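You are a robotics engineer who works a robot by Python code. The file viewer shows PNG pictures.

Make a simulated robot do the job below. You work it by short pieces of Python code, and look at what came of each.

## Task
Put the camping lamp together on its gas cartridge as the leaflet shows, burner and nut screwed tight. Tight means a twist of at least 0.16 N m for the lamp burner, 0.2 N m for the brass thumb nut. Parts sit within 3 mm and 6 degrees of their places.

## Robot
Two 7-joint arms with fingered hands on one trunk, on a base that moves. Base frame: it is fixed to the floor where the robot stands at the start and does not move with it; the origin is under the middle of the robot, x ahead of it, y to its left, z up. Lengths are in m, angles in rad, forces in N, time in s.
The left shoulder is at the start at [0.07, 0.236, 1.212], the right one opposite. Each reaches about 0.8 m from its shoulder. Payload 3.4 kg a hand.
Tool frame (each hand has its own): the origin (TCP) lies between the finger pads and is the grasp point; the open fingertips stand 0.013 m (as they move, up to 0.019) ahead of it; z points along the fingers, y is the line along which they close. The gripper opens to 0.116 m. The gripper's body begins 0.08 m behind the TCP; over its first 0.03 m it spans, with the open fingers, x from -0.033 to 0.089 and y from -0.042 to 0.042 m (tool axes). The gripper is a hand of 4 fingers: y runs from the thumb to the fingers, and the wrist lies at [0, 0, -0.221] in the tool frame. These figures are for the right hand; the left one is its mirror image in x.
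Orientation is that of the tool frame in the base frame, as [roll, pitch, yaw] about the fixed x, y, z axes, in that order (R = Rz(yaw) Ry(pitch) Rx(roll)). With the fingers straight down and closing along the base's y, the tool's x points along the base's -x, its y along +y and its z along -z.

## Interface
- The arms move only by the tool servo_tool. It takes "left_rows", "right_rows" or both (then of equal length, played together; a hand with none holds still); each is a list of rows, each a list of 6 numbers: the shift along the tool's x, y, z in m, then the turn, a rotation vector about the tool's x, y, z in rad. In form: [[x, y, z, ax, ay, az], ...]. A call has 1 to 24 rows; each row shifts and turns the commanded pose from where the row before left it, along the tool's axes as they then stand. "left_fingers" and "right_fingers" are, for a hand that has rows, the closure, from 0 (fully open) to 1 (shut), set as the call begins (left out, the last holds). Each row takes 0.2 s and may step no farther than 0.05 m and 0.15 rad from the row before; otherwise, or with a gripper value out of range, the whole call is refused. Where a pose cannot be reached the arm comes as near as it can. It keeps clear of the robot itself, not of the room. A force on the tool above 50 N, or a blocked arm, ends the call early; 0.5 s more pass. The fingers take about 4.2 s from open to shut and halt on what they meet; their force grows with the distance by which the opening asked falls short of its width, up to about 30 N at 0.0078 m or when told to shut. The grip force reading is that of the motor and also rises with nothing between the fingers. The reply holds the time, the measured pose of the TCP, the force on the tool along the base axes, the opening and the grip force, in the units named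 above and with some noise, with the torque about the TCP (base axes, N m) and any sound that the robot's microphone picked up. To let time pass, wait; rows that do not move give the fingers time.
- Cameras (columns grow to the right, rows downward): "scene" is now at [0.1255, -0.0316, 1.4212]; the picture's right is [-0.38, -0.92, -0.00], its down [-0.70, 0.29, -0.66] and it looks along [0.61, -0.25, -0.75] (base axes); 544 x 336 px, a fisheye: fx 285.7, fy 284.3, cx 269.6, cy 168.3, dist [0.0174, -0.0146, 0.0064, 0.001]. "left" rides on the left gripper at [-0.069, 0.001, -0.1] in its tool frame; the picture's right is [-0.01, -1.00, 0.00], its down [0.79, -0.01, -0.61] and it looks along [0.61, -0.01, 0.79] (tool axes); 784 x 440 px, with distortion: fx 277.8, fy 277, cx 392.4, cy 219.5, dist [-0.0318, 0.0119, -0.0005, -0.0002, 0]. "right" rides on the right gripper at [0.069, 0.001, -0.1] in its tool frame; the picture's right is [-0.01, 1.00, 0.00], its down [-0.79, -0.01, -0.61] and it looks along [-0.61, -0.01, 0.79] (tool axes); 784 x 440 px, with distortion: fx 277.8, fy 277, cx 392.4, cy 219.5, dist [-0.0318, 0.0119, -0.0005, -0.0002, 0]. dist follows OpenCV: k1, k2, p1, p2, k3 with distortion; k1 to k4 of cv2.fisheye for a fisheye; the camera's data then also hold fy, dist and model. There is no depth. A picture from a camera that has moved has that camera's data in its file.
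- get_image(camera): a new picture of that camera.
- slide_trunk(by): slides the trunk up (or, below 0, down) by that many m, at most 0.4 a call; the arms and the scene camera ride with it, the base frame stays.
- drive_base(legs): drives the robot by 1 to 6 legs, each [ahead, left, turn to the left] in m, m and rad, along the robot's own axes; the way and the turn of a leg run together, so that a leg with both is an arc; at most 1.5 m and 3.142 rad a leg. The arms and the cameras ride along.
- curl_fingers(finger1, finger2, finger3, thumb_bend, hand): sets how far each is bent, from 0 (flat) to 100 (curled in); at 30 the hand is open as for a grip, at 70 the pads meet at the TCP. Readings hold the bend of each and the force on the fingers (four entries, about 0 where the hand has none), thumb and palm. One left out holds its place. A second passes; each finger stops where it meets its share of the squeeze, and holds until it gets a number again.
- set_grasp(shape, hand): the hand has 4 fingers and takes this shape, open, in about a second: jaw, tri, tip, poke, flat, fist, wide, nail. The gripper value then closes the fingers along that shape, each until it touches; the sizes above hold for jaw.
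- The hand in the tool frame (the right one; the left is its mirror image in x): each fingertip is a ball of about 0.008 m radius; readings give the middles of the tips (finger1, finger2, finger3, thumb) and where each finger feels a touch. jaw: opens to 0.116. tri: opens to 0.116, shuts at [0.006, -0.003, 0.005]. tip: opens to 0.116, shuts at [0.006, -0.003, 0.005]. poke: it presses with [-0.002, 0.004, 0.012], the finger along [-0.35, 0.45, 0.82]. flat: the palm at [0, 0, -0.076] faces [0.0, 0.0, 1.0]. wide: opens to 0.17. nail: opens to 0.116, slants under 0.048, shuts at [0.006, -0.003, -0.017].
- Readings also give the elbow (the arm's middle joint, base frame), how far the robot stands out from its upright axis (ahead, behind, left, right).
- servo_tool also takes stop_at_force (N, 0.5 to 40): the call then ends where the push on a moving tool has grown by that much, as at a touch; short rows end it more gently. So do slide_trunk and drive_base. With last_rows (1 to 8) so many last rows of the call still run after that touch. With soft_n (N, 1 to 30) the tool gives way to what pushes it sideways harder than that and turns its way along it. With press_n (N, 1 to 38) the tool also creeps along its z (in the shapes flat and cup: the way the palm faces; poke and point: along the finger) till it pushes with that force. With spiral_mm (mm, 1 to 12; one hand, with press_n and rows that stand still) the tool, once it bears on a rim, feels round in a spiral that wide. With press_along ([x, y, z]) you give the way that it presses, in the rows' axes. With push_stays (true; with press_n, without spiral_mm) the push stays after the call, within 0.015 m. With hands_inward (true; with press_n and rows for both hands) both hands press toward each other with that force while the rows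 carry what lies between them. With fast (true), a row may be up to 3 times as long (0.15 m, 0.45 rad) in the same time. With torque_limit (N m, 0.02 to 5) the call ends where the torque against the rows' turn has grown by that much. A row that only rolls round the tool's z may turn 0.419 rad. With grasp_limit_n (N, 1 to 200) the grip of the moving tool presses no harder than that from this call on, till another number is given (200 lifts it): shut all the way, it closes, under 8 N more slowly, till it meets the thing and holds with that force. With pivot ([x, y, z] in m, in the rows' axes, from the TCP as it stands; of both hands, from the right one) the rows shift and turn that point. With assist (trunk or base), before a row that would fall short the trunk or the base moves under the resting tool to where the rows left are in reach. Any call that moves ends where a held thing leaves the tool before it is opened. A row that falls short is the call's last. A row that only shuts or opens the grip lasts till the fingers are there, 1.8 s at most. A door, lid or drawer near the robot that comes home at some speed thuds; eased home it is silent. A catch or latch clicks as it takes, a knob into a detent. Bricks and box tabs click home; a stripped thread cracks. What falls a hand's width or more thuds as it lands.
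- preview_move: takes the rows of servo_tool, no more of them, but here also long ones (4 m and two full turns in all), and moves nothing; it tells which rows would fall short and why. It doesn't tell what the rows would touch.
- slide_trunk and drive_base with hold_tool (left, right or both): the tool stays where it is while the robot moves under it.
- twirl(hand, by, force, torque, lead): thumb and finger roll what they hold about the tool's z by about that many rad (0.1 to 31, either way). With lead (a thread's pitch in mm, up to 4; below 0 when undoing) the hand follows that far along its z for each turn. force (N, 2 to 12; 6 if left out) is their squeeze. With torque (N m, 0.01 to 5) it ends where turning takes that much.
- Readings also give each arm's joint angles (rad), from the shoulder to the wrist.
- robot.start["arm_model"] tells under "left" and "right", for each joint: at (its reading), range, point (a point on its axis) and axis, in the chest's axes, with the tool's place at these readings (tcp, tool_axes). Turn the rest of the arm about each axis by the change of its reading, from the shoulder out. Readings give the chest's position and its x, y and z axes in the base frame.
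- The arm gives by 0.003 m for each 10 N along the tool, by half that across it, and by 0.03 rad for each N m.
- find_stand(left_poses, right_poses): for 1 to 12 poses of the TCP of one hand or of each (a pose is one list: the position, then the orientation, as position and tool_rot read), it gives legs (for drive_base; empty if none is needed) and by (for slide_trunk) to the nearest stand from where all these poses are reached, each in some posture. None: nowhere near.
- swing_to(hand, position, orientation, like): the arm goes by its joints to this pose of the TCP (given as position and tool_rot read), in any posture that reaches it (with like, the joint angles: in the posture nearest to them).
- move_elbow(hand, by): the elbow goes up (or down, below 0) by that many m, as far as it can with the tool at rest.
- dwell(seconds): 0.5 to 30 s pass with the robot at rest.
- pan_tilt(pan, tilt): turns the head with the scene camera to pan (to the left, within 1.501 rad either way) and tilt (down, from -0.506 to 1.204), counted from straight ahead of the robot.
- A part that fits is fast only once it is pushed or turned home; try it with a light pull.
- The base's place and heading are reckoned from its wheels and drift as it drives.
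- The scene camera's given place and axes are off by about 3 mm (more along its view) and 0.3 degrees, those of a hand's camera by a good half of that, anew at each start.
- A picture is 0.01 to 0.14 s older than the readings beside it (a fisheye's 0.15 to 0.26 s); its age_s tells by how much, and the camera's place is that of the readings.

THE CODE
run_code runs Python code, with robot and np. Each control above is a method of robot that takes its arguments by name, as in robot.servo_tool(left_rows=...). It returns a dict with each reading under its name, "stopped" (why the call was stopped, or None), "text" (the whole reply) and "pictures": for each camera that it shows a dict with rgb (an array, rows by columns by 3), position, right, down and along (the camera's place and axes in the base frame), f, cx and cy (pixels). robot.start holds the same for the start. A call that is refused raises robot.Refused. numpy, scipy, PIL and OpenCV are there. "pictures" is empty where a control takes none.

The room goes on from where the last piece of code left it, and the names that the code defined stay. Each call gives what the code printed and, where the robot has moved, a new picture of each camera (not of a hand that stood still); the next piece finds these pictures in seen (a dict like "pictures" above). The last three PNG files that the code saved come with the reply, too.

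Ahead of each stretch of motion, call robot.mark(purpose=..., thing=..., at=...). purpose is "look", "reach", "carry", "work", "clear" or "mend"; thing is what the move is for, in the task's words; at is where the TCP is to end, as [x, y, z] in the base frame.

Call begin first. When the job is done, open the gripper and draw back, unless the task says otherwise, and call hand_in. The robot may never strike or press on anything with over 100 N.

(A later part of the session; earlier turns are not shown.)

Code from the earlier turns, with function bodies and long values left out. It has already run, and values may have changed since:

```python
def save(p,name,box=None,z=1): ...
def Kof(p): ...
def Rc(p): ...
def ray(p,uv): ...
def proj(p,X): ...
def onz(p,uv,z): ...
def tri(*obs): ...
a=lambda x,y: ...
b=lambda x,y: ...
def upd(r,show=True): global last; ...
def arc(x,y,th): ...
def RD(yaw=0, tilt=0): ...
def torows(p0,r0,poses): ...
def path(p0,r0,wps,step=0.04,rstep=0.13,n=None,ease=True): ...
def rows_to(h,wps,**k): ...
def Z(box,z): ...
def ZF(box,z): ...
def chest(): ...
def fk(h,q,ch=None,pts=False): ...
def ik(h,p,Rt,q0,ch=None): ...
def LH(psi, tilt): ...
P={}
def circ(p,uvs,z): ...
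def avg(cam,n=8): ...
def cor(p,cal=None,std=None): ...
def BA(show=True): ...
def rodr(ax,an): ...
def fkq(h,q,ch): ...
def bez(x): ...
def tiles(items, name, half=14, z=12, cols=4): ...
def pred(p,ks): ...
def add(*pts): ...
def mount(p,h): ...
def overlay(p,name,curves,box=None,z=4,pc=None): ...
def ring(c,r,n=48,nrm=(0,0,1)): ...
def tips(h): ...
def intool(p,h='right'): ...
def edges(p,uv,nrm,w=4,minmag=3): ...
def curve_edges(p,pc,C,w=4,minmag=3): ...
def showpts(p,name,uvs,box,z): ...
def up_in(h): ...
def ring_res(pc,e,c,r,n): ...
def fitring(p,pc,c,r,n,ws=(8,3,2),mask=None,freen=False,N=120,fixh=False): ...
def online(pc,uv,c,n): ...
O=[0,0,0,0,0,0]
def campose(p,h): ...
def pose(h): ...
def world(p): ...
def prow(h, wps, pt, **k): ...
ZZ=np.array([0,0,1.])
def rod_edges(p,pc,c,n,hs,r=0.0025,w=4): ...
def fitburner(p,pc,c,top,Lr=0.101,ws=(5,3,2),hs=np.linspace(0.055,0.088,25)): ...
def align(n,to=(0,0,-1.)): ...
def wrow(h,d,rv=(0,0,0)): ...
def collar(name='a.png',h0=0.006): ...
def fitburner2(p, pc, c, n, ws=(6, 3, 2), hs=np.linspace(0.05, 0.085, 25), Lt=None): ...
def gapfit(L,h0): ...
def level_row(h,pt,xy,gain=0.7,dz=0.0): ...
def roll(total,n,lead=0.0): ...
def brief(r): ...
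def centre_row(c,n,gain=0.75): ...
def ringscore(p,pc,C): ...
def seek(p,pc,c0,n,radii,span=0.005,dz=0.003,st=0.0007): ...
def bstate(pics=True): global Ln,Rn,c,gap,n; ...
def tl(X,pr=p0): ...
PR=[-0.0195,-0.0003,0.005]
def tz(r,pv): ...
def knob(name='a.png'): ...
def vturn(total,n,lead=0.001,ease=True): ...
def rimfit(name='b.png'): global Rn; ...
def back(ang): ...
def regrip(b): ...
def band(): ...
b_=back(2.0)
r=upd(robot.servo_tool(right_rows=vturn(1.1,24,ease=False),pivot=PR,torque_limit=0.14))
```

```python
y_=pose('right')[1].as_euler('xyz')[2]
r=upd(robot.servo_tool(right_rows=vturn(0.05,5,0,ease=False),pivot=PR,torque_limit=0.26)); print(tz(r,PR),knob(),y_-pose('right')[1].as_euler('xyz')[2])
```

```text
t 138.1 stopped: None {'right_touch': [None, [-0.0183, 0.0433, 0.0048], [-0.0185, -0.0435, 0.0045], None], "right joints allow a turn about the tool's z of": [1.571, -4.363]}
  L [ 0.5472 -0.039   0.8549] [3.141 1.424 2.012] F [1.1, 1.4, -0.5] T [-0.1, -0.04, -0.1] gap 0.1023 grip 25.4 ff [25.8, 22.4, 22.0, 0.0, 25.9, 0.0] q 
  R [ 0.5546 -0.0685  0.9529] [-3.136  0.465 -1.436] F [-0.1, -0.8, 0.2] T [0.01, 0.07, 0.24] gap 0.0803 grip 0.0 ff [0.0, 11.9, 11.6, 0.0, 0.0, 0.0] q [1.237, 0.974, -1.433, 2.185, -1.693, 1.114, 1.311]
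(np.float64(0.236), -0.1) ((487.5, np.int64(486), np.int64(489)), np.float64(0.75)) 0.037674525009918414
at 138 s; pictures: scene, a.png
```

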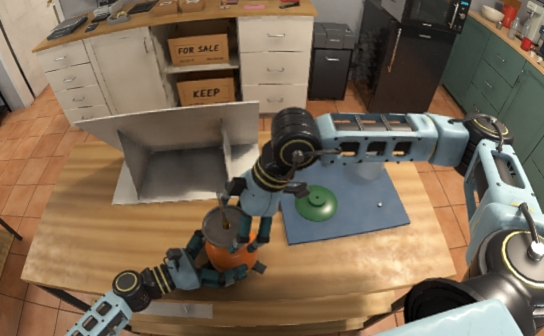

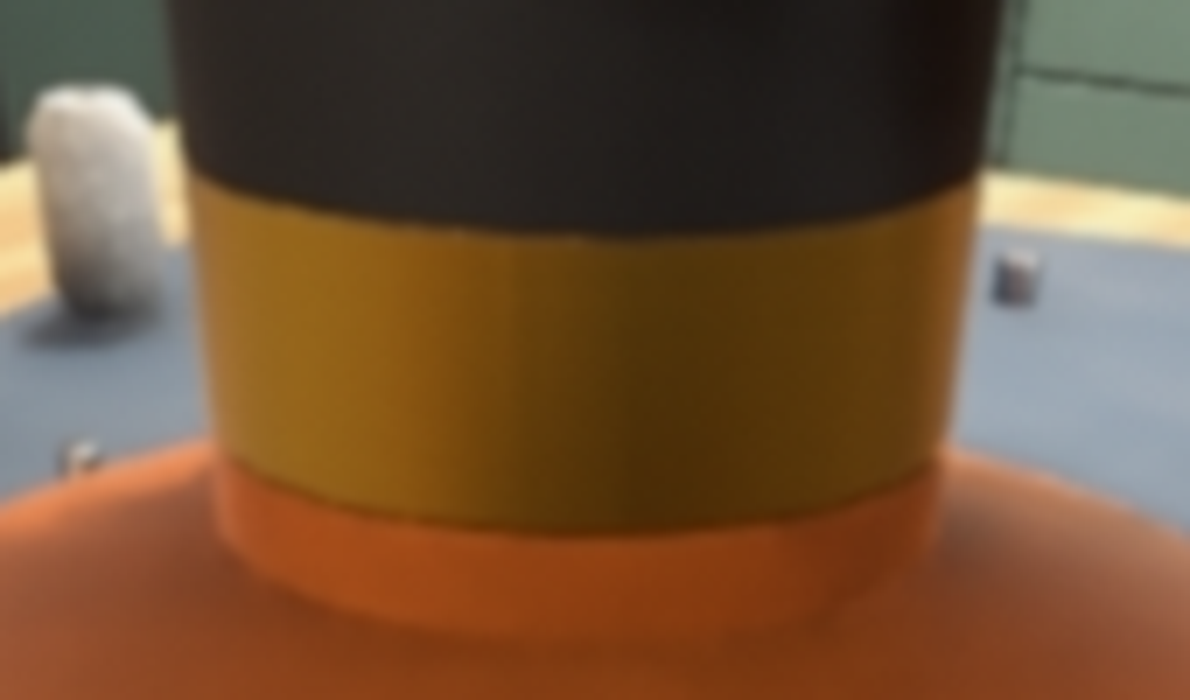

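```python
r=upd(robot.servo_tool(right_rows=vturn(0.01,1,0,ease=False)+[O,O],pivot=PR)); print(tz(r,PR),knob(),y_-pose('right')[1].as_euler('xyz')[2]); b_=rimfit()
# mantle shape from the left camera's side view
L=avg('left',10); save(L,'c.png',(262,0,362,70),14); W=world(L); print(proj(W,P['mantle']),proj(W,P['nut']))
```

```text
t 138.9 stopped: None {'left_mean force': [1.3, 1.73, -1.34], 'right_mean force': [-1.04, -0.94, 0.9], 'right_touch': [None, [-0.0183, 0.0446, 0.0053], [-0.0195, -0.045, 0.0047], None], "right joints allow a turn about the tool's z of": [1.571, -4.363]}
  L [ 0.5472 -0.039   0.8549] [3.141 1.424 2.012] F [0.3, 2.1, 0.0] T [-0.11, -0.06, -0.14] gap 0.1023 grip 24.9 ff [25.9, 22.5, 21.9, 0.0, 25.7, 0.0] q 
  R [ 0.5545 -0.0685  0.9529] [-3.139  0.464 -1.45 ] F [-0.7, -1.5, 2.4] T [0.04, -0.01, 0.2] gap 0.0803 grip 0.0 ff [0.1, 12.9, 12.0, 0.0, 0.0, 0.0] q [1.236, 0.974, -1.431, 2.189, -1.7, 1.112, 1.325]
(np.float64(0.178), -0.14) ((487.5, np.int64(486), np.int64(489)), np.float64(0.7)) 0.04574747311259353
band [-0.0192 -0.0002  0.0057] (94, 0.2) rim [ 0.5521 -0.0495  0.9634] yaw 1.7
[321.4234  13.0267] [284.2967  49.9671]
at 139 s; pictures: scene, a.png, b.png, c.png
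```

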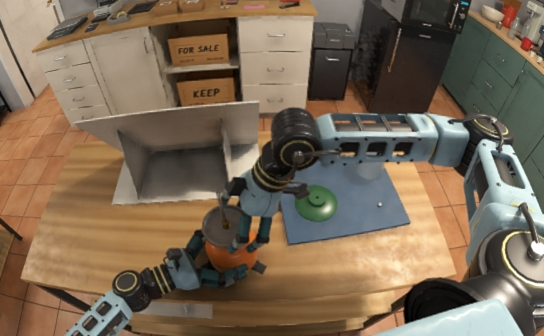

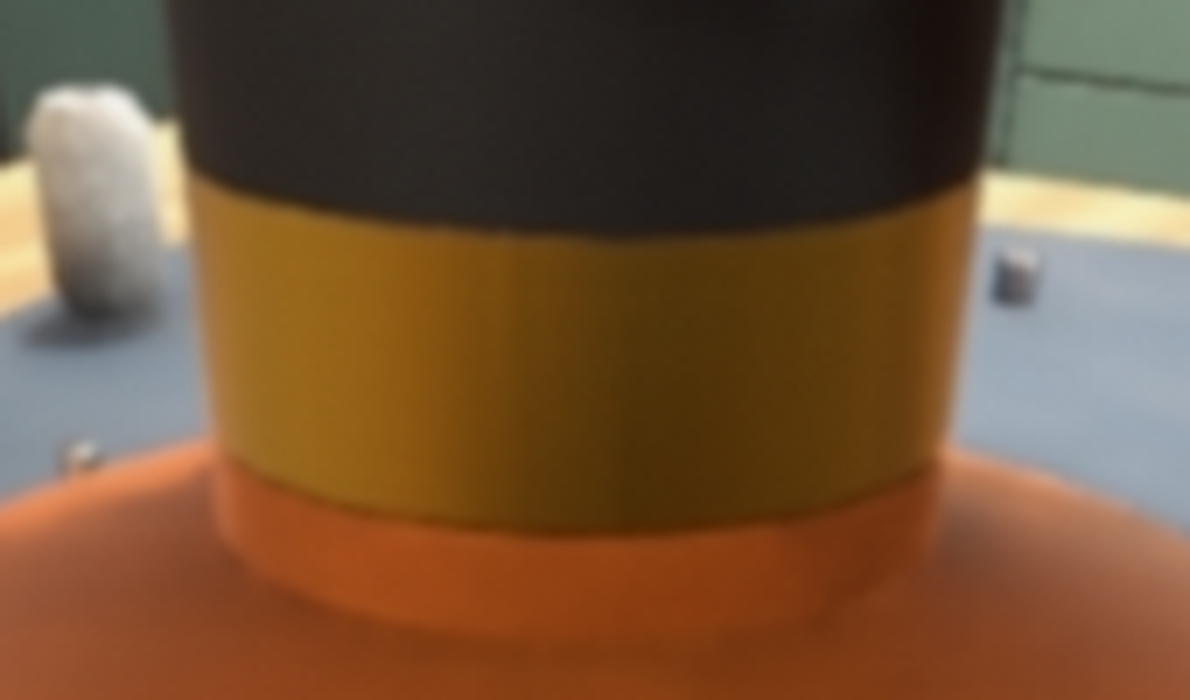

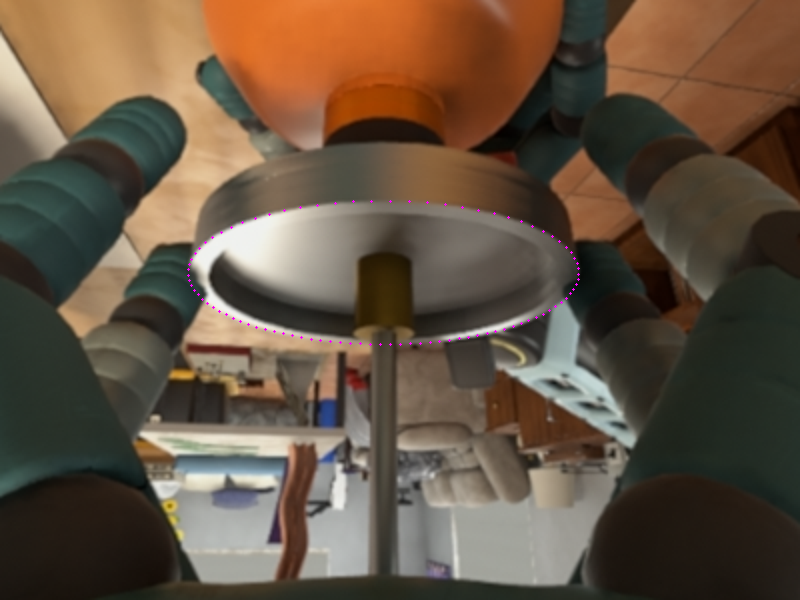

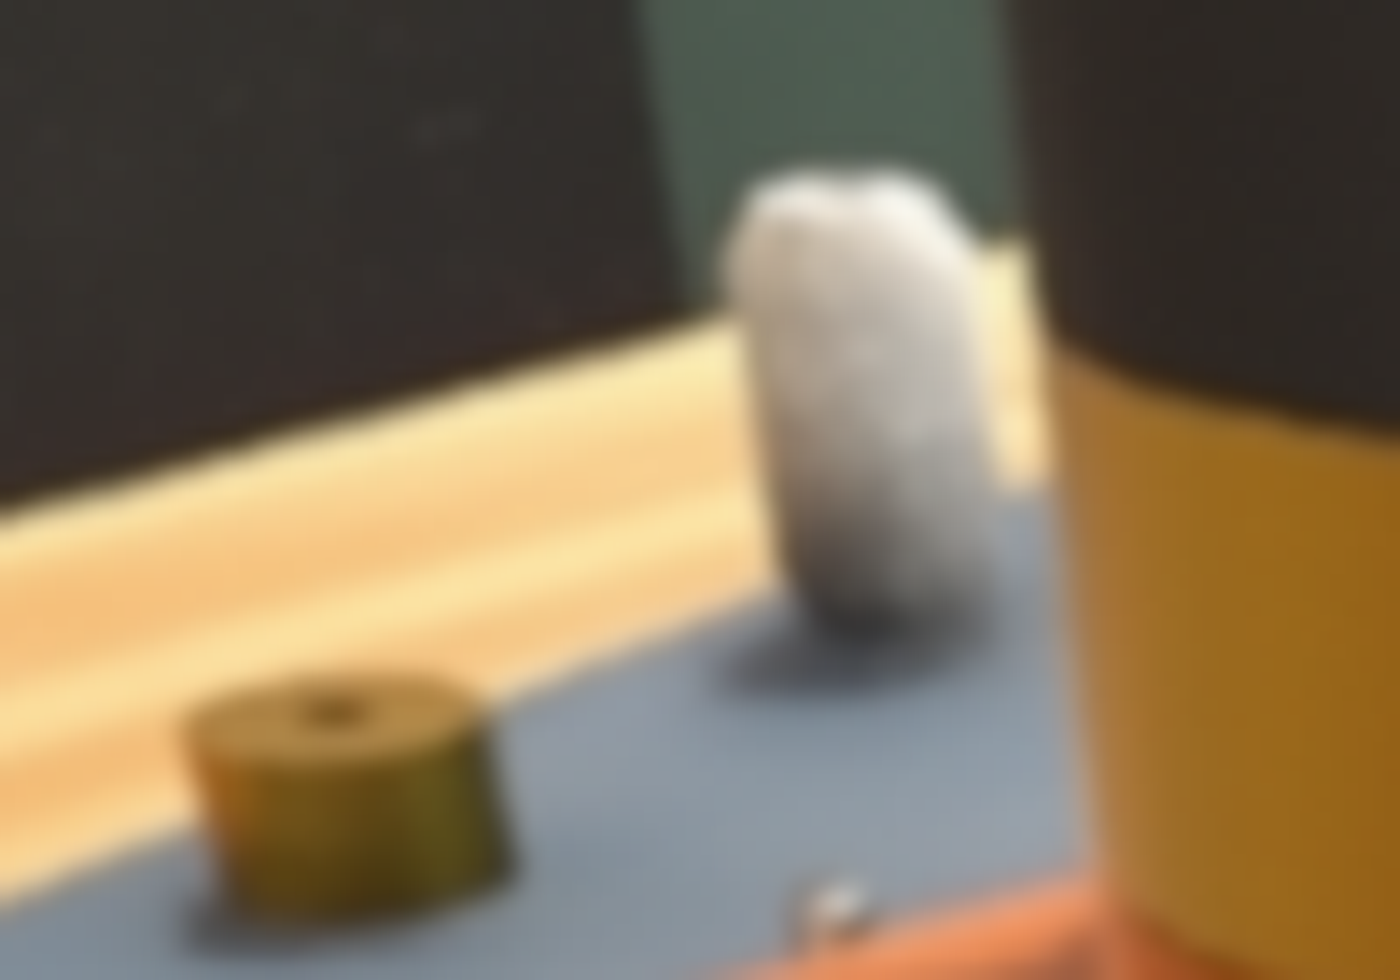

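```python
r=upd(robot.servo_tool(right_rows=vturn(0.025,3,0,ease=False),pivot=PR)); print(tz(r,PR),knob(),y_-pose('right')[1].as_euler('xyz')[2])
```

```text
t 140.2 stopped: None {'right_touch': [None, [-0.0183, 0.0436, 0.0053], [-0.0189, -0.0438, 0.0053], None], "right joints allow a turn about the tool's z of": [1.571, -4.363]}
  L [ 0.5472 -0.039   0.8549] [3.141 1.424 2.012] F [1.7, 1.7, -1.9] T [-0.09, -0.03, -0.12] gap 0.1023 grip 24.6 ff [25.8, 22.5, 21.9, 0.1, 25.7, 0.0] q 
  R [ 0.5545 -0.0679  0.9515] [-3.14   0.464 -1.478] F [-0.6, -0.7, 0.9] T [0.01, -0.01, 0.29] gap 0.0805 grip 0.1 ff [0.0, 14.5, 13.7, 0.0, 0.0, 0.0] q [1.234, 0.979, -1.433, 2.201, -1.717, 1.107, 1.365]
(np.float64(0.277), -0.12) ((487.0, np.int64(485), np.int64(489)), np.float64(0.4)) 0.07902892807176087
at 140 s; pictures: scene, a.png
```

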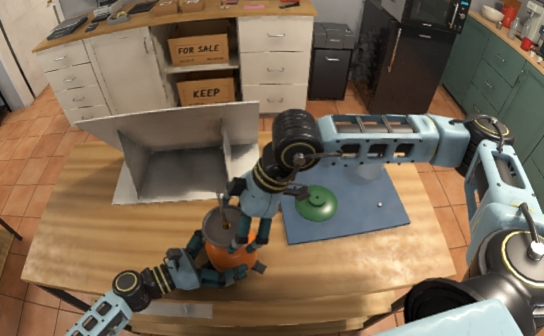

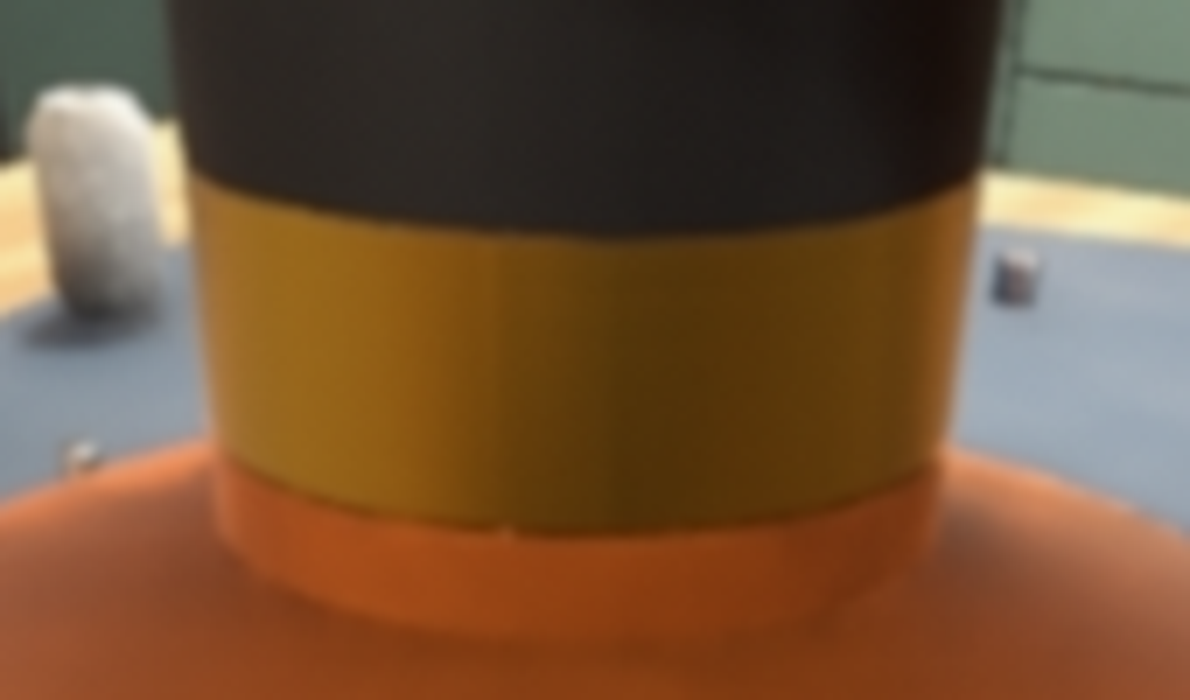

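```python
PIN=np.array([0.019,0.0,0.005])
p0,r0=pose('right'); g=p0+r0.apply(PIN); print(g)
robot.mark(purpose='clear',thing='lamp burner',at=list(map(float,p0+[0.008,-0.035,0.03])))
rows=[O,O,O]+prow('right',[(g+[0.008,-0.035,0.03],r0)],PIN,n=3)
r=upd(robot.servo_tool(right_rows=rows,right_fingers=0.11)); assert r['stopped'] is None
MAN=np.array([0.7893,-0.3297])
Rm=RD(1.2)
rows=prow('right',[([0.62,-0.2,0.975],RD(1.5,0.3)),([0.775,-0.322,0.925],RD(1.22,0.02)),([MAN[0],MAN[1],0.883],Rm)],PIN,step=0.028)
pv=robot.preview_move(right_rows=rows)['text'];print(len(rows),pv); assert 'every row' in pv
robot.mark(purpose='reach',thing='mantle',at=list(map(float,np.r_[MAN,0.851]-Rm.apply(PIN))))
r=upd(robot.servo_tool(right_rows=rows,right_fingers=0.66))
Rn=avg('right'); W=world(Rn); print(proj(W,np.r_[MAN,0.8656]))
overlay(Rn,'a.png',[ring(np.r_[MAN,0.8656],.0035,16),ring(np.r_[MAN,0.860],.0115,40),ring(np.r_[MAN,0.834],.0115,40)],(330,70,455,190),9,W)
```

```text
[ 0.5556 -0.0829  0.9395]
t 142.5 stopped: None {"right joints allow a turn about the tool's z of": [1.571, -4.189]}
  L [ 0.5472 -0.039   0.855 ] [-3.125  1.423  2.027] F [1.0, 1.6, -0.7] T [-0.19, 0.0, -0.09] gap 0.1023 grip 25.0 ff [25.4, 22.6, 21.7, 0.1, 26.1, 0.0] q 
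  R [ 0.5612 -0.1023  0.9824] [-3.139  0.467 -1.485] F [-0.6, -0.7, 0.1] T [-0.03, 0.0, -0.01] gap 0.1038 grip 0.1 ff [0.1, 0.0, 0.0, 0.0, 0.0, 0.1] q [1.267, 1.114, -1.367, 2.253, -1.592, 1.15, 1.281]
14 every row is in reach
right fingertips at the last pose, as now bent (base frame): [[0.733, -0.308, 0.884], [0.748, -0.273, 0.884], [0.858, -0.316, 0.884], [0.845, -0.352, 0.884]]
t 145.9 stopped: None {"right joints allow a turn about the tool's z of": [2.094, -3.84]}
  L [ 0.5471 -0.0391  0.855 ] [-3.125  1.423  2.027] F [0.5, 1.5, 0.2] T [-0.15, 0.04, -0.07] gap 0.1023 grip 24.8 ff [25.4, 22.8, 21.7, 0.1, 26.0, 0.0] q 
  R [ 0.7972 -0.3153  0.89  ] [-3.139 -0.002 -1.946] F [-0.2, -0.5, 0.7] T [-0.02, 0.01, 0.01] gap 0.0399 grip 0.1 ff [0.0, 0.1, 0.1, 0.1, 0.0, 0.0] q [1.292, 0.881, -1.443, 1.15, -1.7, 1.412, 0.911]
[394.3402 152.0143]
at 146 s; pictures: scene, right, a.png
```

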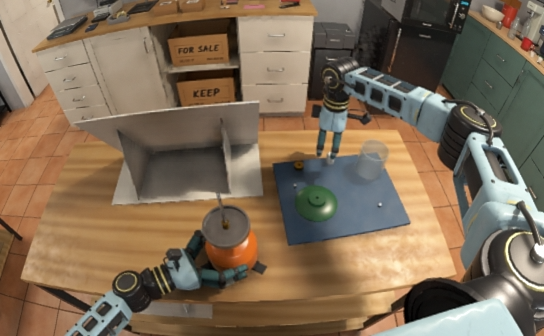

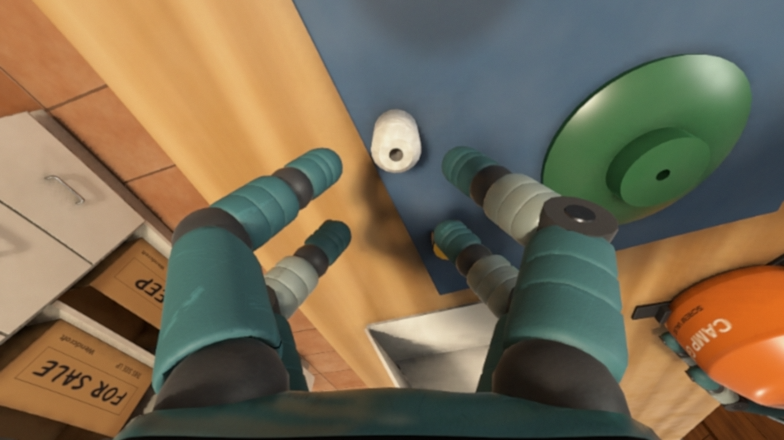

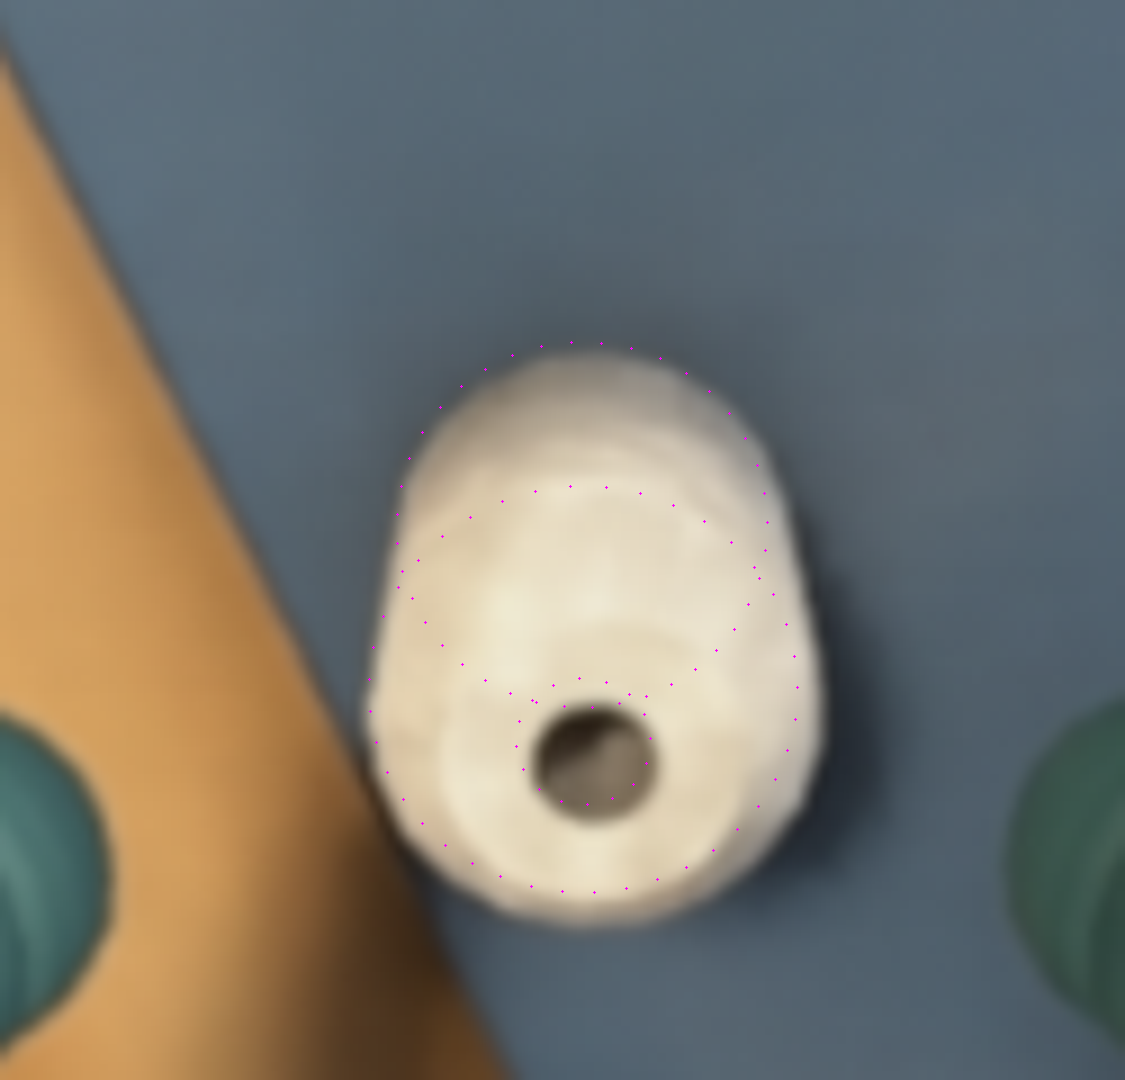

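```python
Rm1=Rn; zm=Z((330,70),9); uv1=zm(595,764)
mt=onz(W,uv1,0.866); print(mt,'cap',onz(W,(663,174.5),0.855))
p0,r0=pose('right'); print(r0.inv().apply(mt-p0))
rows=prow('right',[([mt[0],mt[1],0.852],Rm)],PIN,n=4)
r=upd(robot.servo_tool(right_rows=rows,right_fingers=0.70))
Rm2=avg('right'); W2=world(Rm2)
def darkblob(p,uv,rad):
    im=p['rgb'].astype(float).mean(2); u,v=uv
    for _ in range(4):
        yy,xx=np.mgrid[int(v-rad):int(v+rad)+2,int(u-rad):int(u+rad)+2]; m=(xx-u)**2+(yy-v)**2<rad**2; val=im[yy,xx]
        thr=np.percentile(val[m],80)*0.72; w=(val<thr)&m; u,v=xx[w].mean(),yy[w].mean()
    return np.array([u,v])
uv2=darkblob(Rm2,proj(W2,mt),16); print(uv2,tri((W,uv1),(W2,uv2)))
mt2=onz(W2,uv2,0.866); p0,r0=pose('right'); print(mt2,r0.inv().apply(mt2-p0))
overlay(Rm2,'a.png',[ring(mt2,.0033,16),ring(mt2-0.005*ZZ,.012,40),ring(mt2-0.031*ZZ,.012,40)],(330,110,455,230),9,W2)
```

```text
[ 0.7891 -0.3285  0.866 ] cap [ 0.6598 -0.2596  0.855 ]
[0.0152 0.0021 0.0239]
t 147.2 stopped: None {"right joints allow a turn about the tool's z of": [2.094, -3.84]}
  L [ 0.5471 -0.0391  0.855 ] [-3.127  1.423  2.027] F [0.2, 2.0, 1.2] T [-0.14, -0.03, -0.09] gap 0.1023 grip 25.1 ff [25.4, 22.7, 21.8, 0.0, 26.1, 0.1] q 
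  R [ 0.7959 -0.3083  0.854 ] [-3.141 -0.002 -1.945] F [-0.2, -0.3, -0.6] T [-0.01, 0.01, 0.0] gap 0.0355 grip 0.1 ff [0.0, 0.0, 0.0, 0.0, 0.0, 0.0] q [1.234, 0.834, -1.457, 1.094, -1.712, 1.344, 0.906]
[385.1734 180.8105] (array([ 0.7886, -0.3294,  0.8684]), [0.24, 0.31])
[ 0.7891 -0.3281  0.866 ] [ 0.0202 -0.002  -0.0099]
at 147 s; pictures: scene, right, a.png
```

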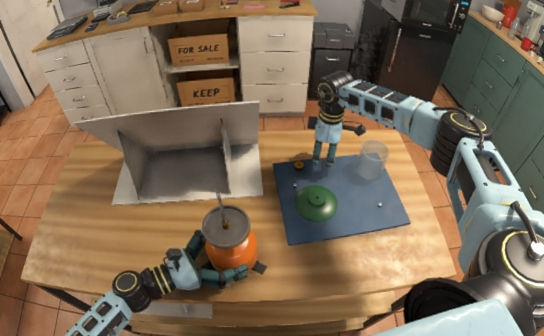

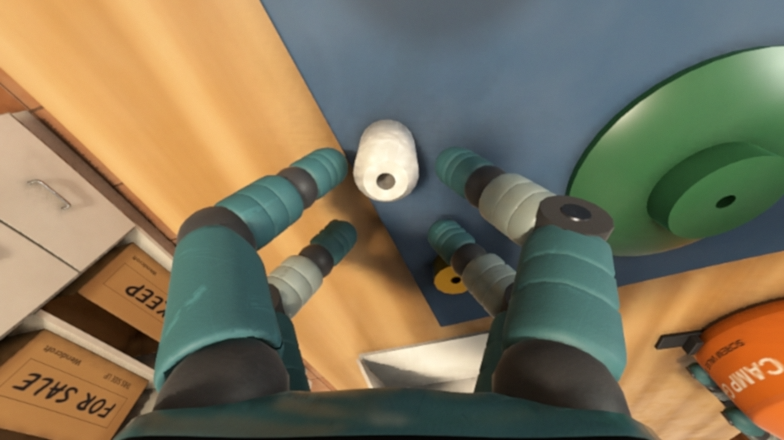

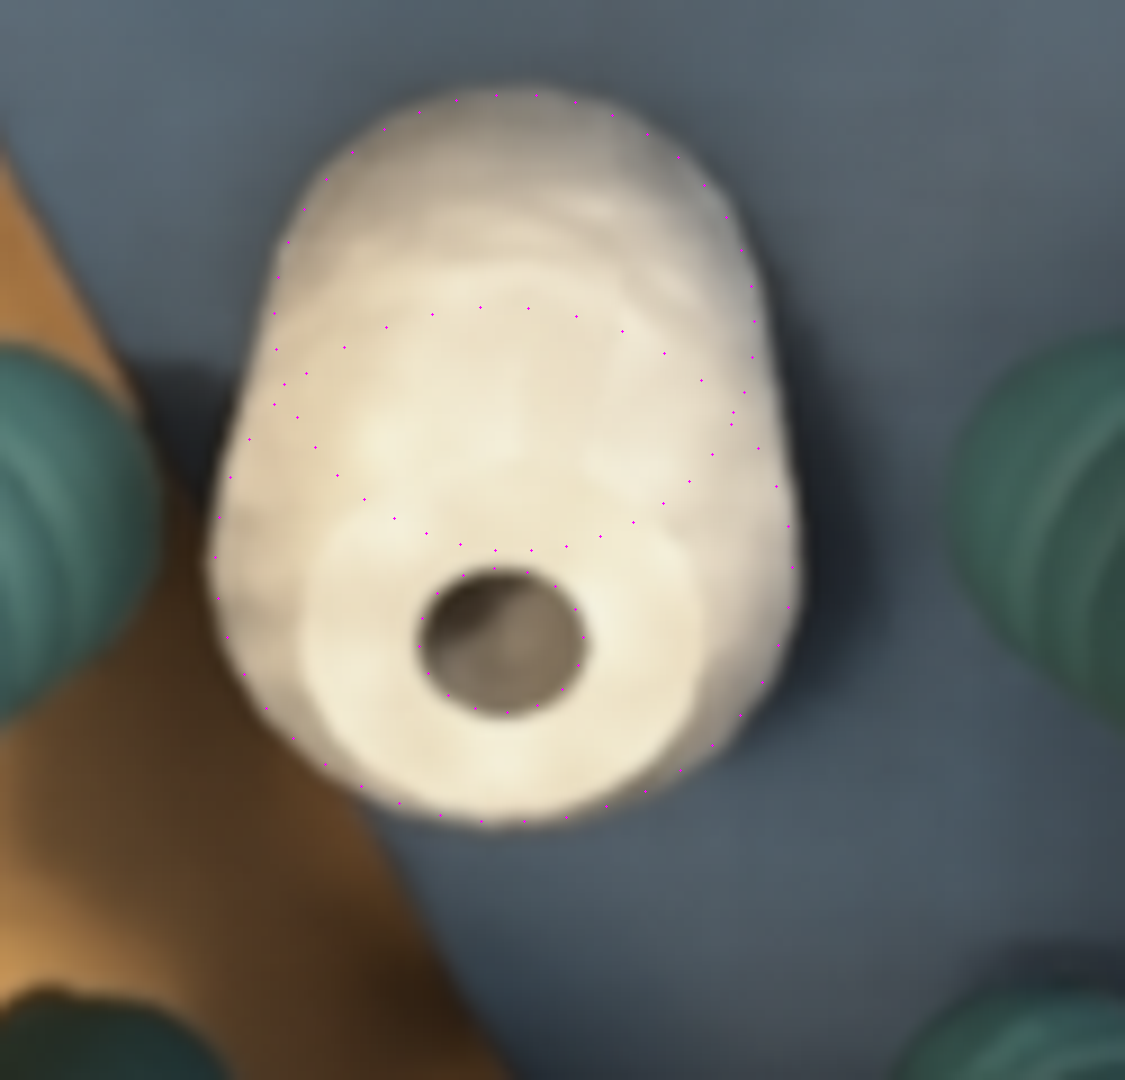

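```python
r=upd(robot.servo_tool(right_rows=[[0.0012,-0.0017,0,0,0,0]]+[O]*4,right_fingers=1.0,grasp_limit_n=3)); print(r['right_fingertips'])
Rm3=avg('right'); W3=world(Rm3); uv3=darkblob(Rm3,proj(W3,mt2),16); mt3=onz(W3,uv3,0.866); p0,r0=pose('right'); print(uv3,mt3,r0.inv().apply(mt3-p0))
overlay(Rm3,'a.png',[ring(mt3,.0033,16),ring(mt3-0.006*ZZ,.012,40),ring(mt3-0.031*ZZ,.012,40)],(330,110,455,230),9,W3)
```

```text
t 148.9 stopped: None {'left_mean force': [0.57, 1.56, 0.03], 'right_mean force': [-0.12, 0.06, -0.03], 'right_touch': [[0.0184, 0.0127, 0.0041], None, None, [0.0205, -0.0109, 0.004]], "right joints allow a turn about the tool's z of": [2.094, -3.84]}
  L [ 0.5471 -0.0391  0.855 ] [-3.125  1.423  2.027] F [-0.2, 2.0, 0.7] T [-0.12, -0.01, -0.05] gap 0.1023 grip 25.2 ff [25.4, 22.7, 21.8, 0.0, 26.1, 0.0] q 
  R [ 0.7953 -0.3106  0.8548] [-3.141 -0.002 -1.946] F [-0.2, -0.6, -0.2] T [0.02, 0.0, 0.02] gap 0.0142 grip 0.9 ff [0.7, 0.1, 0.1, 0.0, 0.8, 0.0] q [1.234, 0.834, -1.456, 1.086, -1.712, 1.342, 0.899]
[[0.0195, 0.0195, 0.0035], [-0.0193, 0.0066, 0.0052], [-0.0195, -0.0071, 0.0054], [0.0192, -0.018, 0.0042]]
[391.9129 184.3071] [ 0.7889 -0.3279  0.866 ] [ 0.0189  0.0004 -0.0103]
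at 149 s; pictures: scene, right, a.png
```

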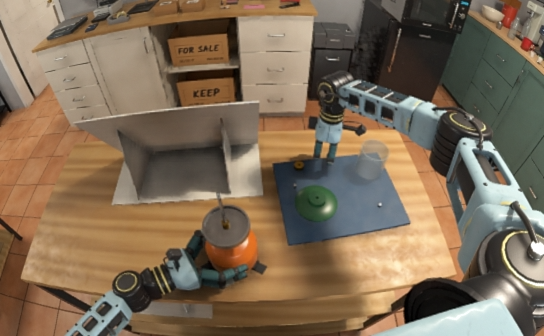

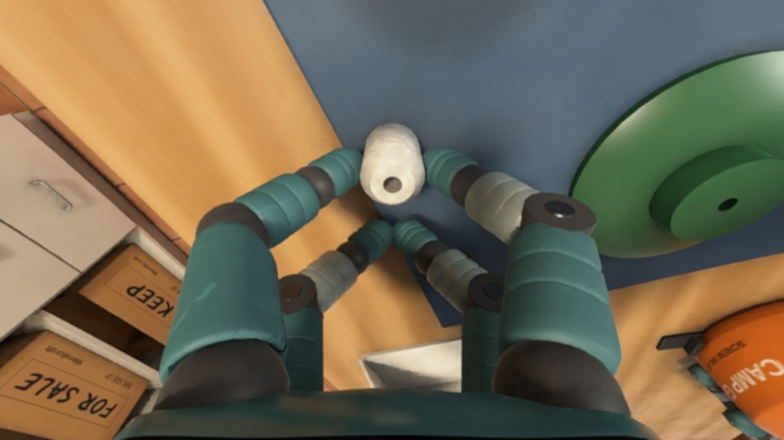

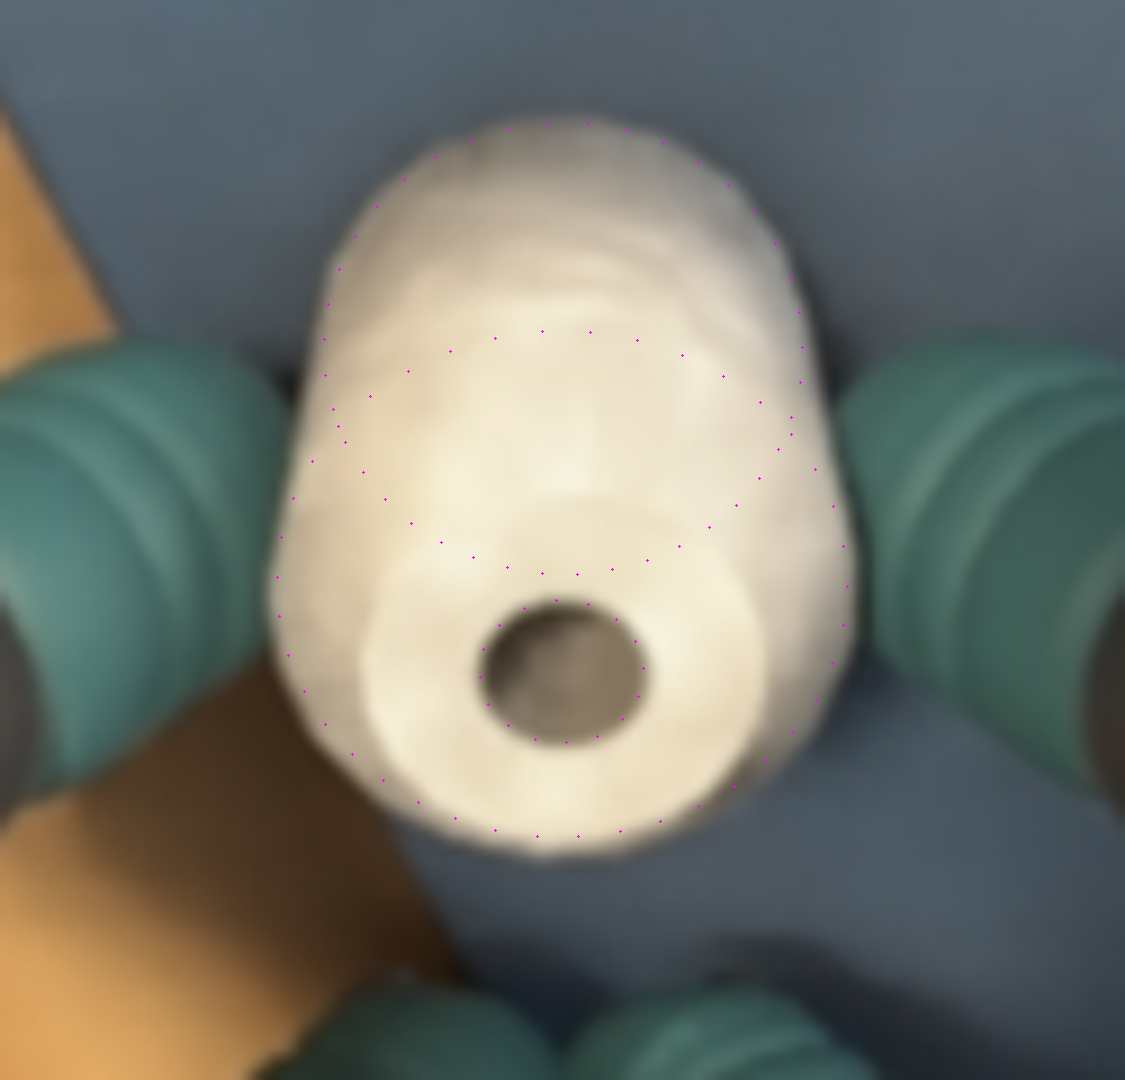

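```python
MB=np.array([0.0191,0.0004,0.0265])
TOP=np.array([0.5525,-0.0482,1.064])
p0,r0=pose('right'); g=p0+r0.apply(MB); print(g)
ps=[(g+[0,0,z],r0) for z in(0.001,0.005,0.013,0.025,0.04)]+path(g+[0,0,0.04],r0,[(g+[-0.02,0.01,0.1],Rm),([0.655,-0.235,1.06],Rm),([TOP[0],TOP[1],1.092],Rm)],step=0.035)
rows=torows(p0,r0,[(p-r_.apply(MB),r_) for p,r_ in ps])
pv=robot.preview_move(right_rows=rows)['text'];print(len(rows),pv); assert 'every row' in pv
robot.mark(purpose='carry',thing='mantle',at=list(map(float,np.r_[TOP[:2],0.973]-Rm.apply(MB))))
r=upd(robot.servo_tool(right_rows=rows))
Rm4=avg('right'); W4=world(Rm4); Sn=avg('scene'); p0,r0=pose('right'); print(p0+r0.apply(MB))
mt=p0+r0.apply([0.0189,0.0004,-0.0103])
overlay(Rm4,'a.png',[ring(mt,.0033,16),ring(mt-0.006*ZZ,.012,40),ring(mt-0.031*ZZ,.012,40),ring(TOP,0.002,10),ring(TOP-0.101*ZZ,.045,80)],(320,10,465,220),6,W4)
overlay(Sn,'b.png',[TOP,mt,p0+r0.apply(MB)],(170,120,270,240),10)
```

```text
[ 0.7889 -0.3281  0.8292]
20 every row is in reach
right fingertips at the last pose, as now bent (base frame): [[0.535, -0.041, 1.114], [0.56, -0.01, 1.113], [0.573, -0.015, 1.113], [0.569, -0.054, 1.114]]
t 153.5 stopped: None {'right_touch': [[0.0178, 0.0123, 0.0052], None, None, [0.0198, -0.0108, 0.0056]], "right joints allow a turn about the tool's z of": [1.047, -5.061]}
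  L [ 0.5471 -0.0391  0.8549] [-3.142  1.422  2.014] F [0.8, 0.4, -0.9] T [-0.1, -0.06, -0.08] gap 0.1023 grip 25.1 ff [25.6, 22.3, 22.1, 0.0, 26.4, 0.0] q 
  R [ 0.5597 -0.027   1.1191] [ 3.138 -0.006 -1.938] F [-0.5, 0.1, 0.1] T [0.0, 0.02, 0.0] gap 0.0107 grip 3.1 ff [3.0, 0.0, 0.0, 0.0, 3.0, 0.1] q [1.808, 0.428, -1.435, 1.766, -1.306, 1.756, 2.014]
[ 0.5537 -0.0451  1.0932]
at 153 s; pictures: scene, right, a.png, b.png
```

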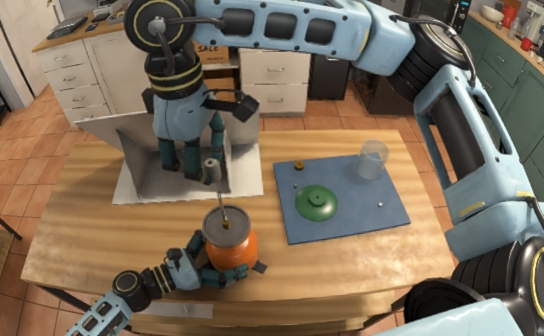

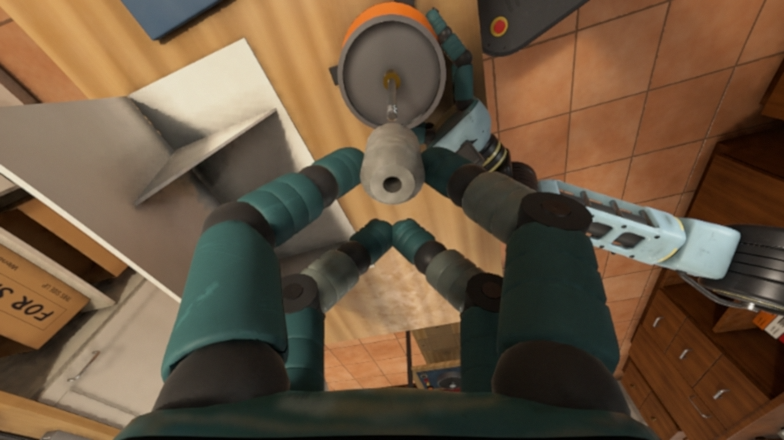

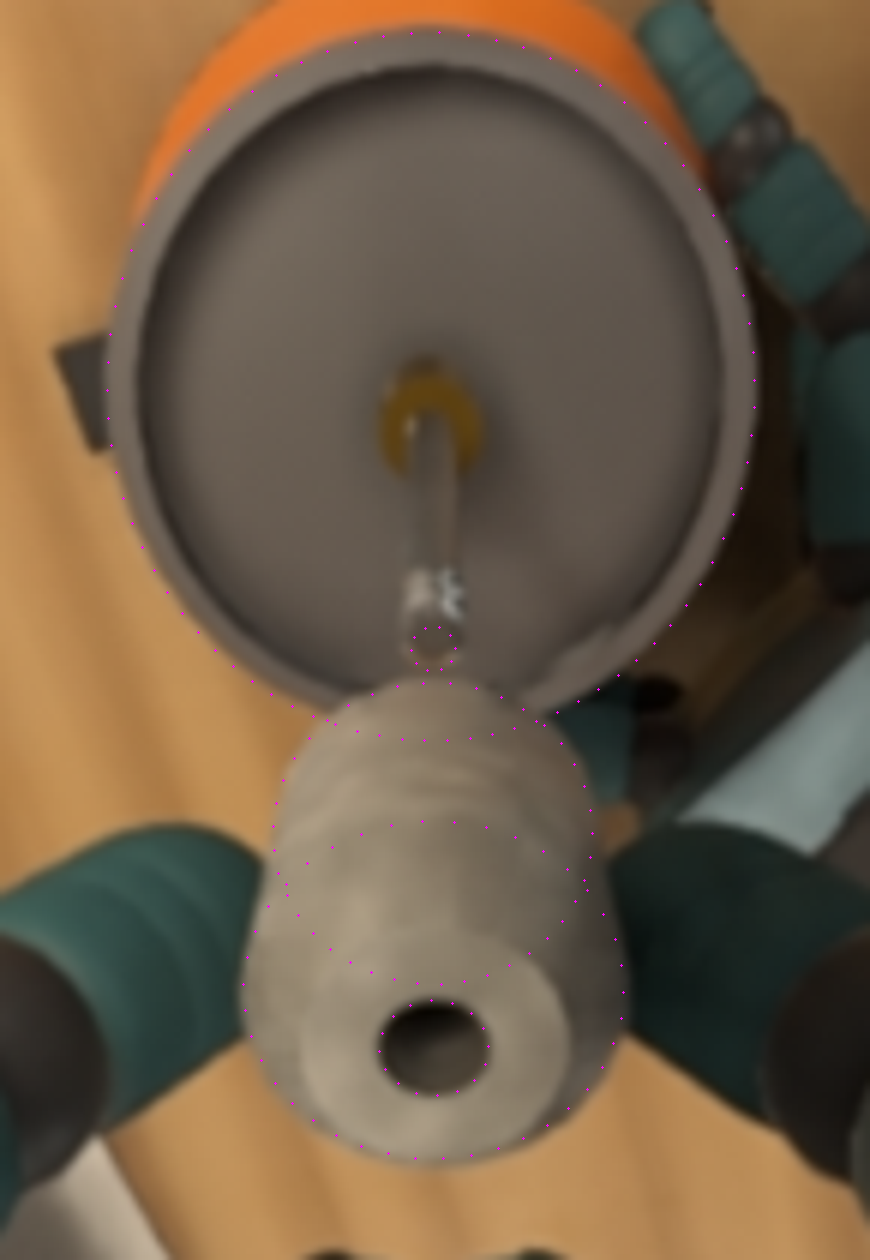

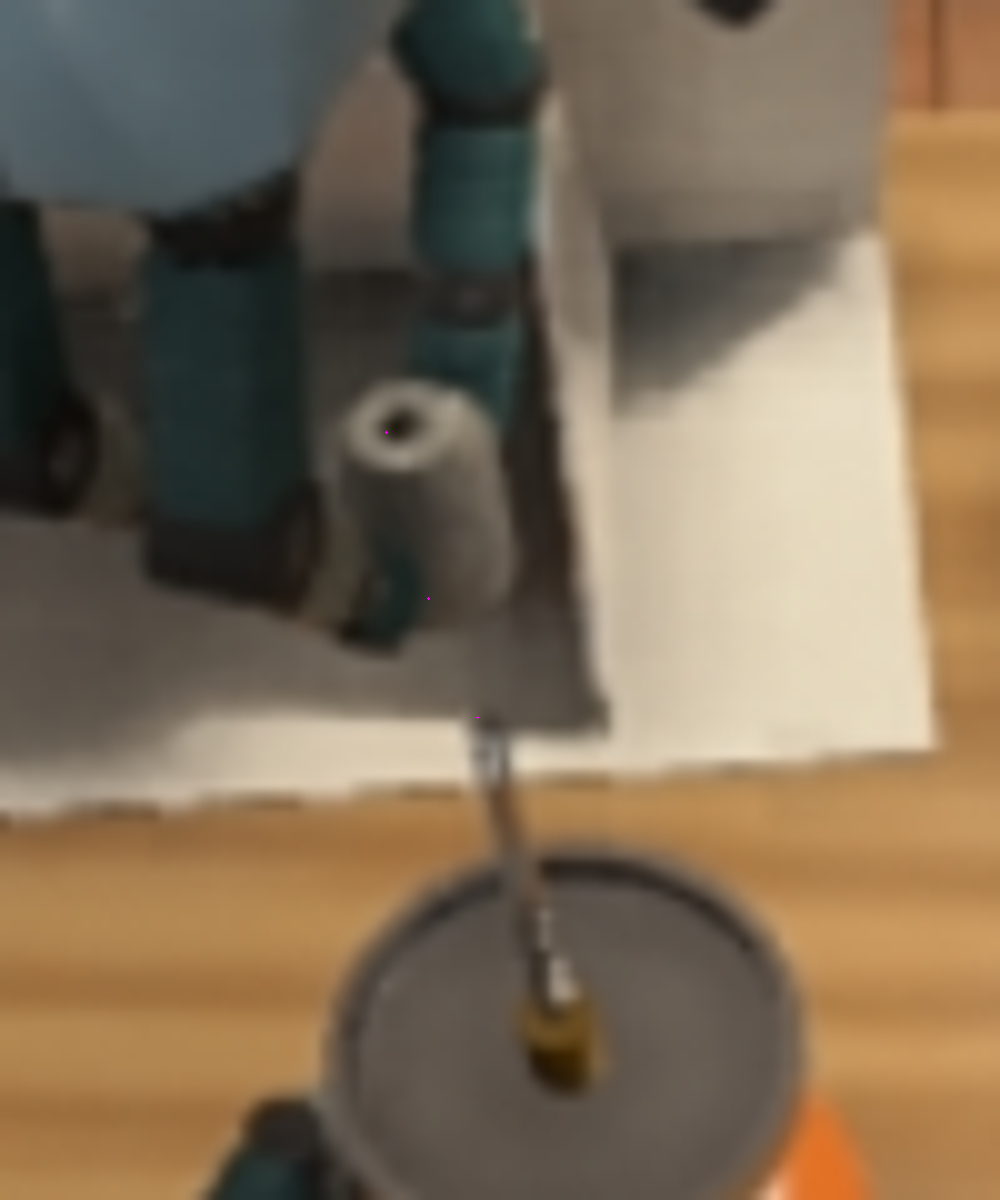

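```python
def lamp(p,guess=None,mask=None):
    W=world(p); g=seek(p,W,RIM if guess is None else guess,ZZ,[(0.045,0),(0.0405,0)],span=0.003,dz=0.0015,st=0.001)
    c,_,e,st=fitring(p,W,g,0.045,ZZ,ws=(2,1.5),mask=mask); return c,st
RIM=TOP-0.101*ZZ
c,st=lamp(Rm4); z4=Z((320,10),6); t_=onz(W4,z4(432,642),c[2]+0.101); print(c,st,t_,'lean',t_-c)
DT=t_-c
p0,r0=pose('right'); g=p0+r0.apply(MB); d=t_+[0,0,0.004]-g; print(d)
rows=[wrow('right',d*[k1,k1,k2]) for k1,k2 in[(0.5,0.2),(0.4,0.35),(0.1,0.3),(0,0.15)]]
r=upd(robot.servo_tool(right_rows=rows))
def mstate():
    global Rn,Sn
    Rn=avg('right'); Sn=avg('scene'); c,st=lamp(Rn,mask=lambda e:e[:,1]<140); p0,r0=pose('right'); g=p0+r0.apply(MB); print('rim',c,st,'tip minus mantle bottom',c+DT-g)
    mt=p0+r0.apply([0.0189,0.0004,-0.0103])
    overlay(Rn,'a.png',[ring(mt,.0033,16),ring(mt-0.006*ZZ,.012,40),ring(mt-0.031*ZZ,.012,40),ring(c,.045,80),c+np.outer(np.linspace(0,1,20),DT)],(310,10,475,230),5,world(Rn))
    save(Sn,'b.png',(180,130,260,240),10); return c+DT-g
d=mstate()
```

```text
[ 0.5522 -0.0489  0.9627] (104, 0.17) [ 0.5524 -0.0487  1.0637] lean [0.0002 0.0002 0.101 ]
[-0.0013 -0.0037 -0.0255]
t 154.7 stopped: None {'right_touch': [[0.0179, 0.0128, 0.005], None, None, [0.019, -0.0111, 0.0053]], "right joints allow a turn about the tool's z of": [1.047, -5.061]}
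  L [ 0.5471 -0.0391  0.8549] [-3.142  1.422  2.014] F [0.6, 0.2, -0.9] T [-0.09, -0.04, -0.06] gap 0.1023 grip 25.5 ff [25.6, 22.4, 22.1, 0.1, 26.5, 0.1] q 
  R [ 0.5589 -0.0332  1.0918] [ 3.14  -0.002 -1.937] F [-0.9, -0.1, -0.9] T [0.02, -0.01, 0.0] gap 0.0107 grip 2.4 ff [3.0, 0.1, 0.1, 0.0, 3.0, 0.0] q [1.766, 0.466, -1.464, 1.833, -1.349, 1.712, 2.026]
rim [ 0.5529 -0.0478  0.9629] (95, 0.15) tip minus mantle bottom [ 0.0005  0.0031 -0.0028]
at 155 s; pictures: scene, right, a.png, b.png
```

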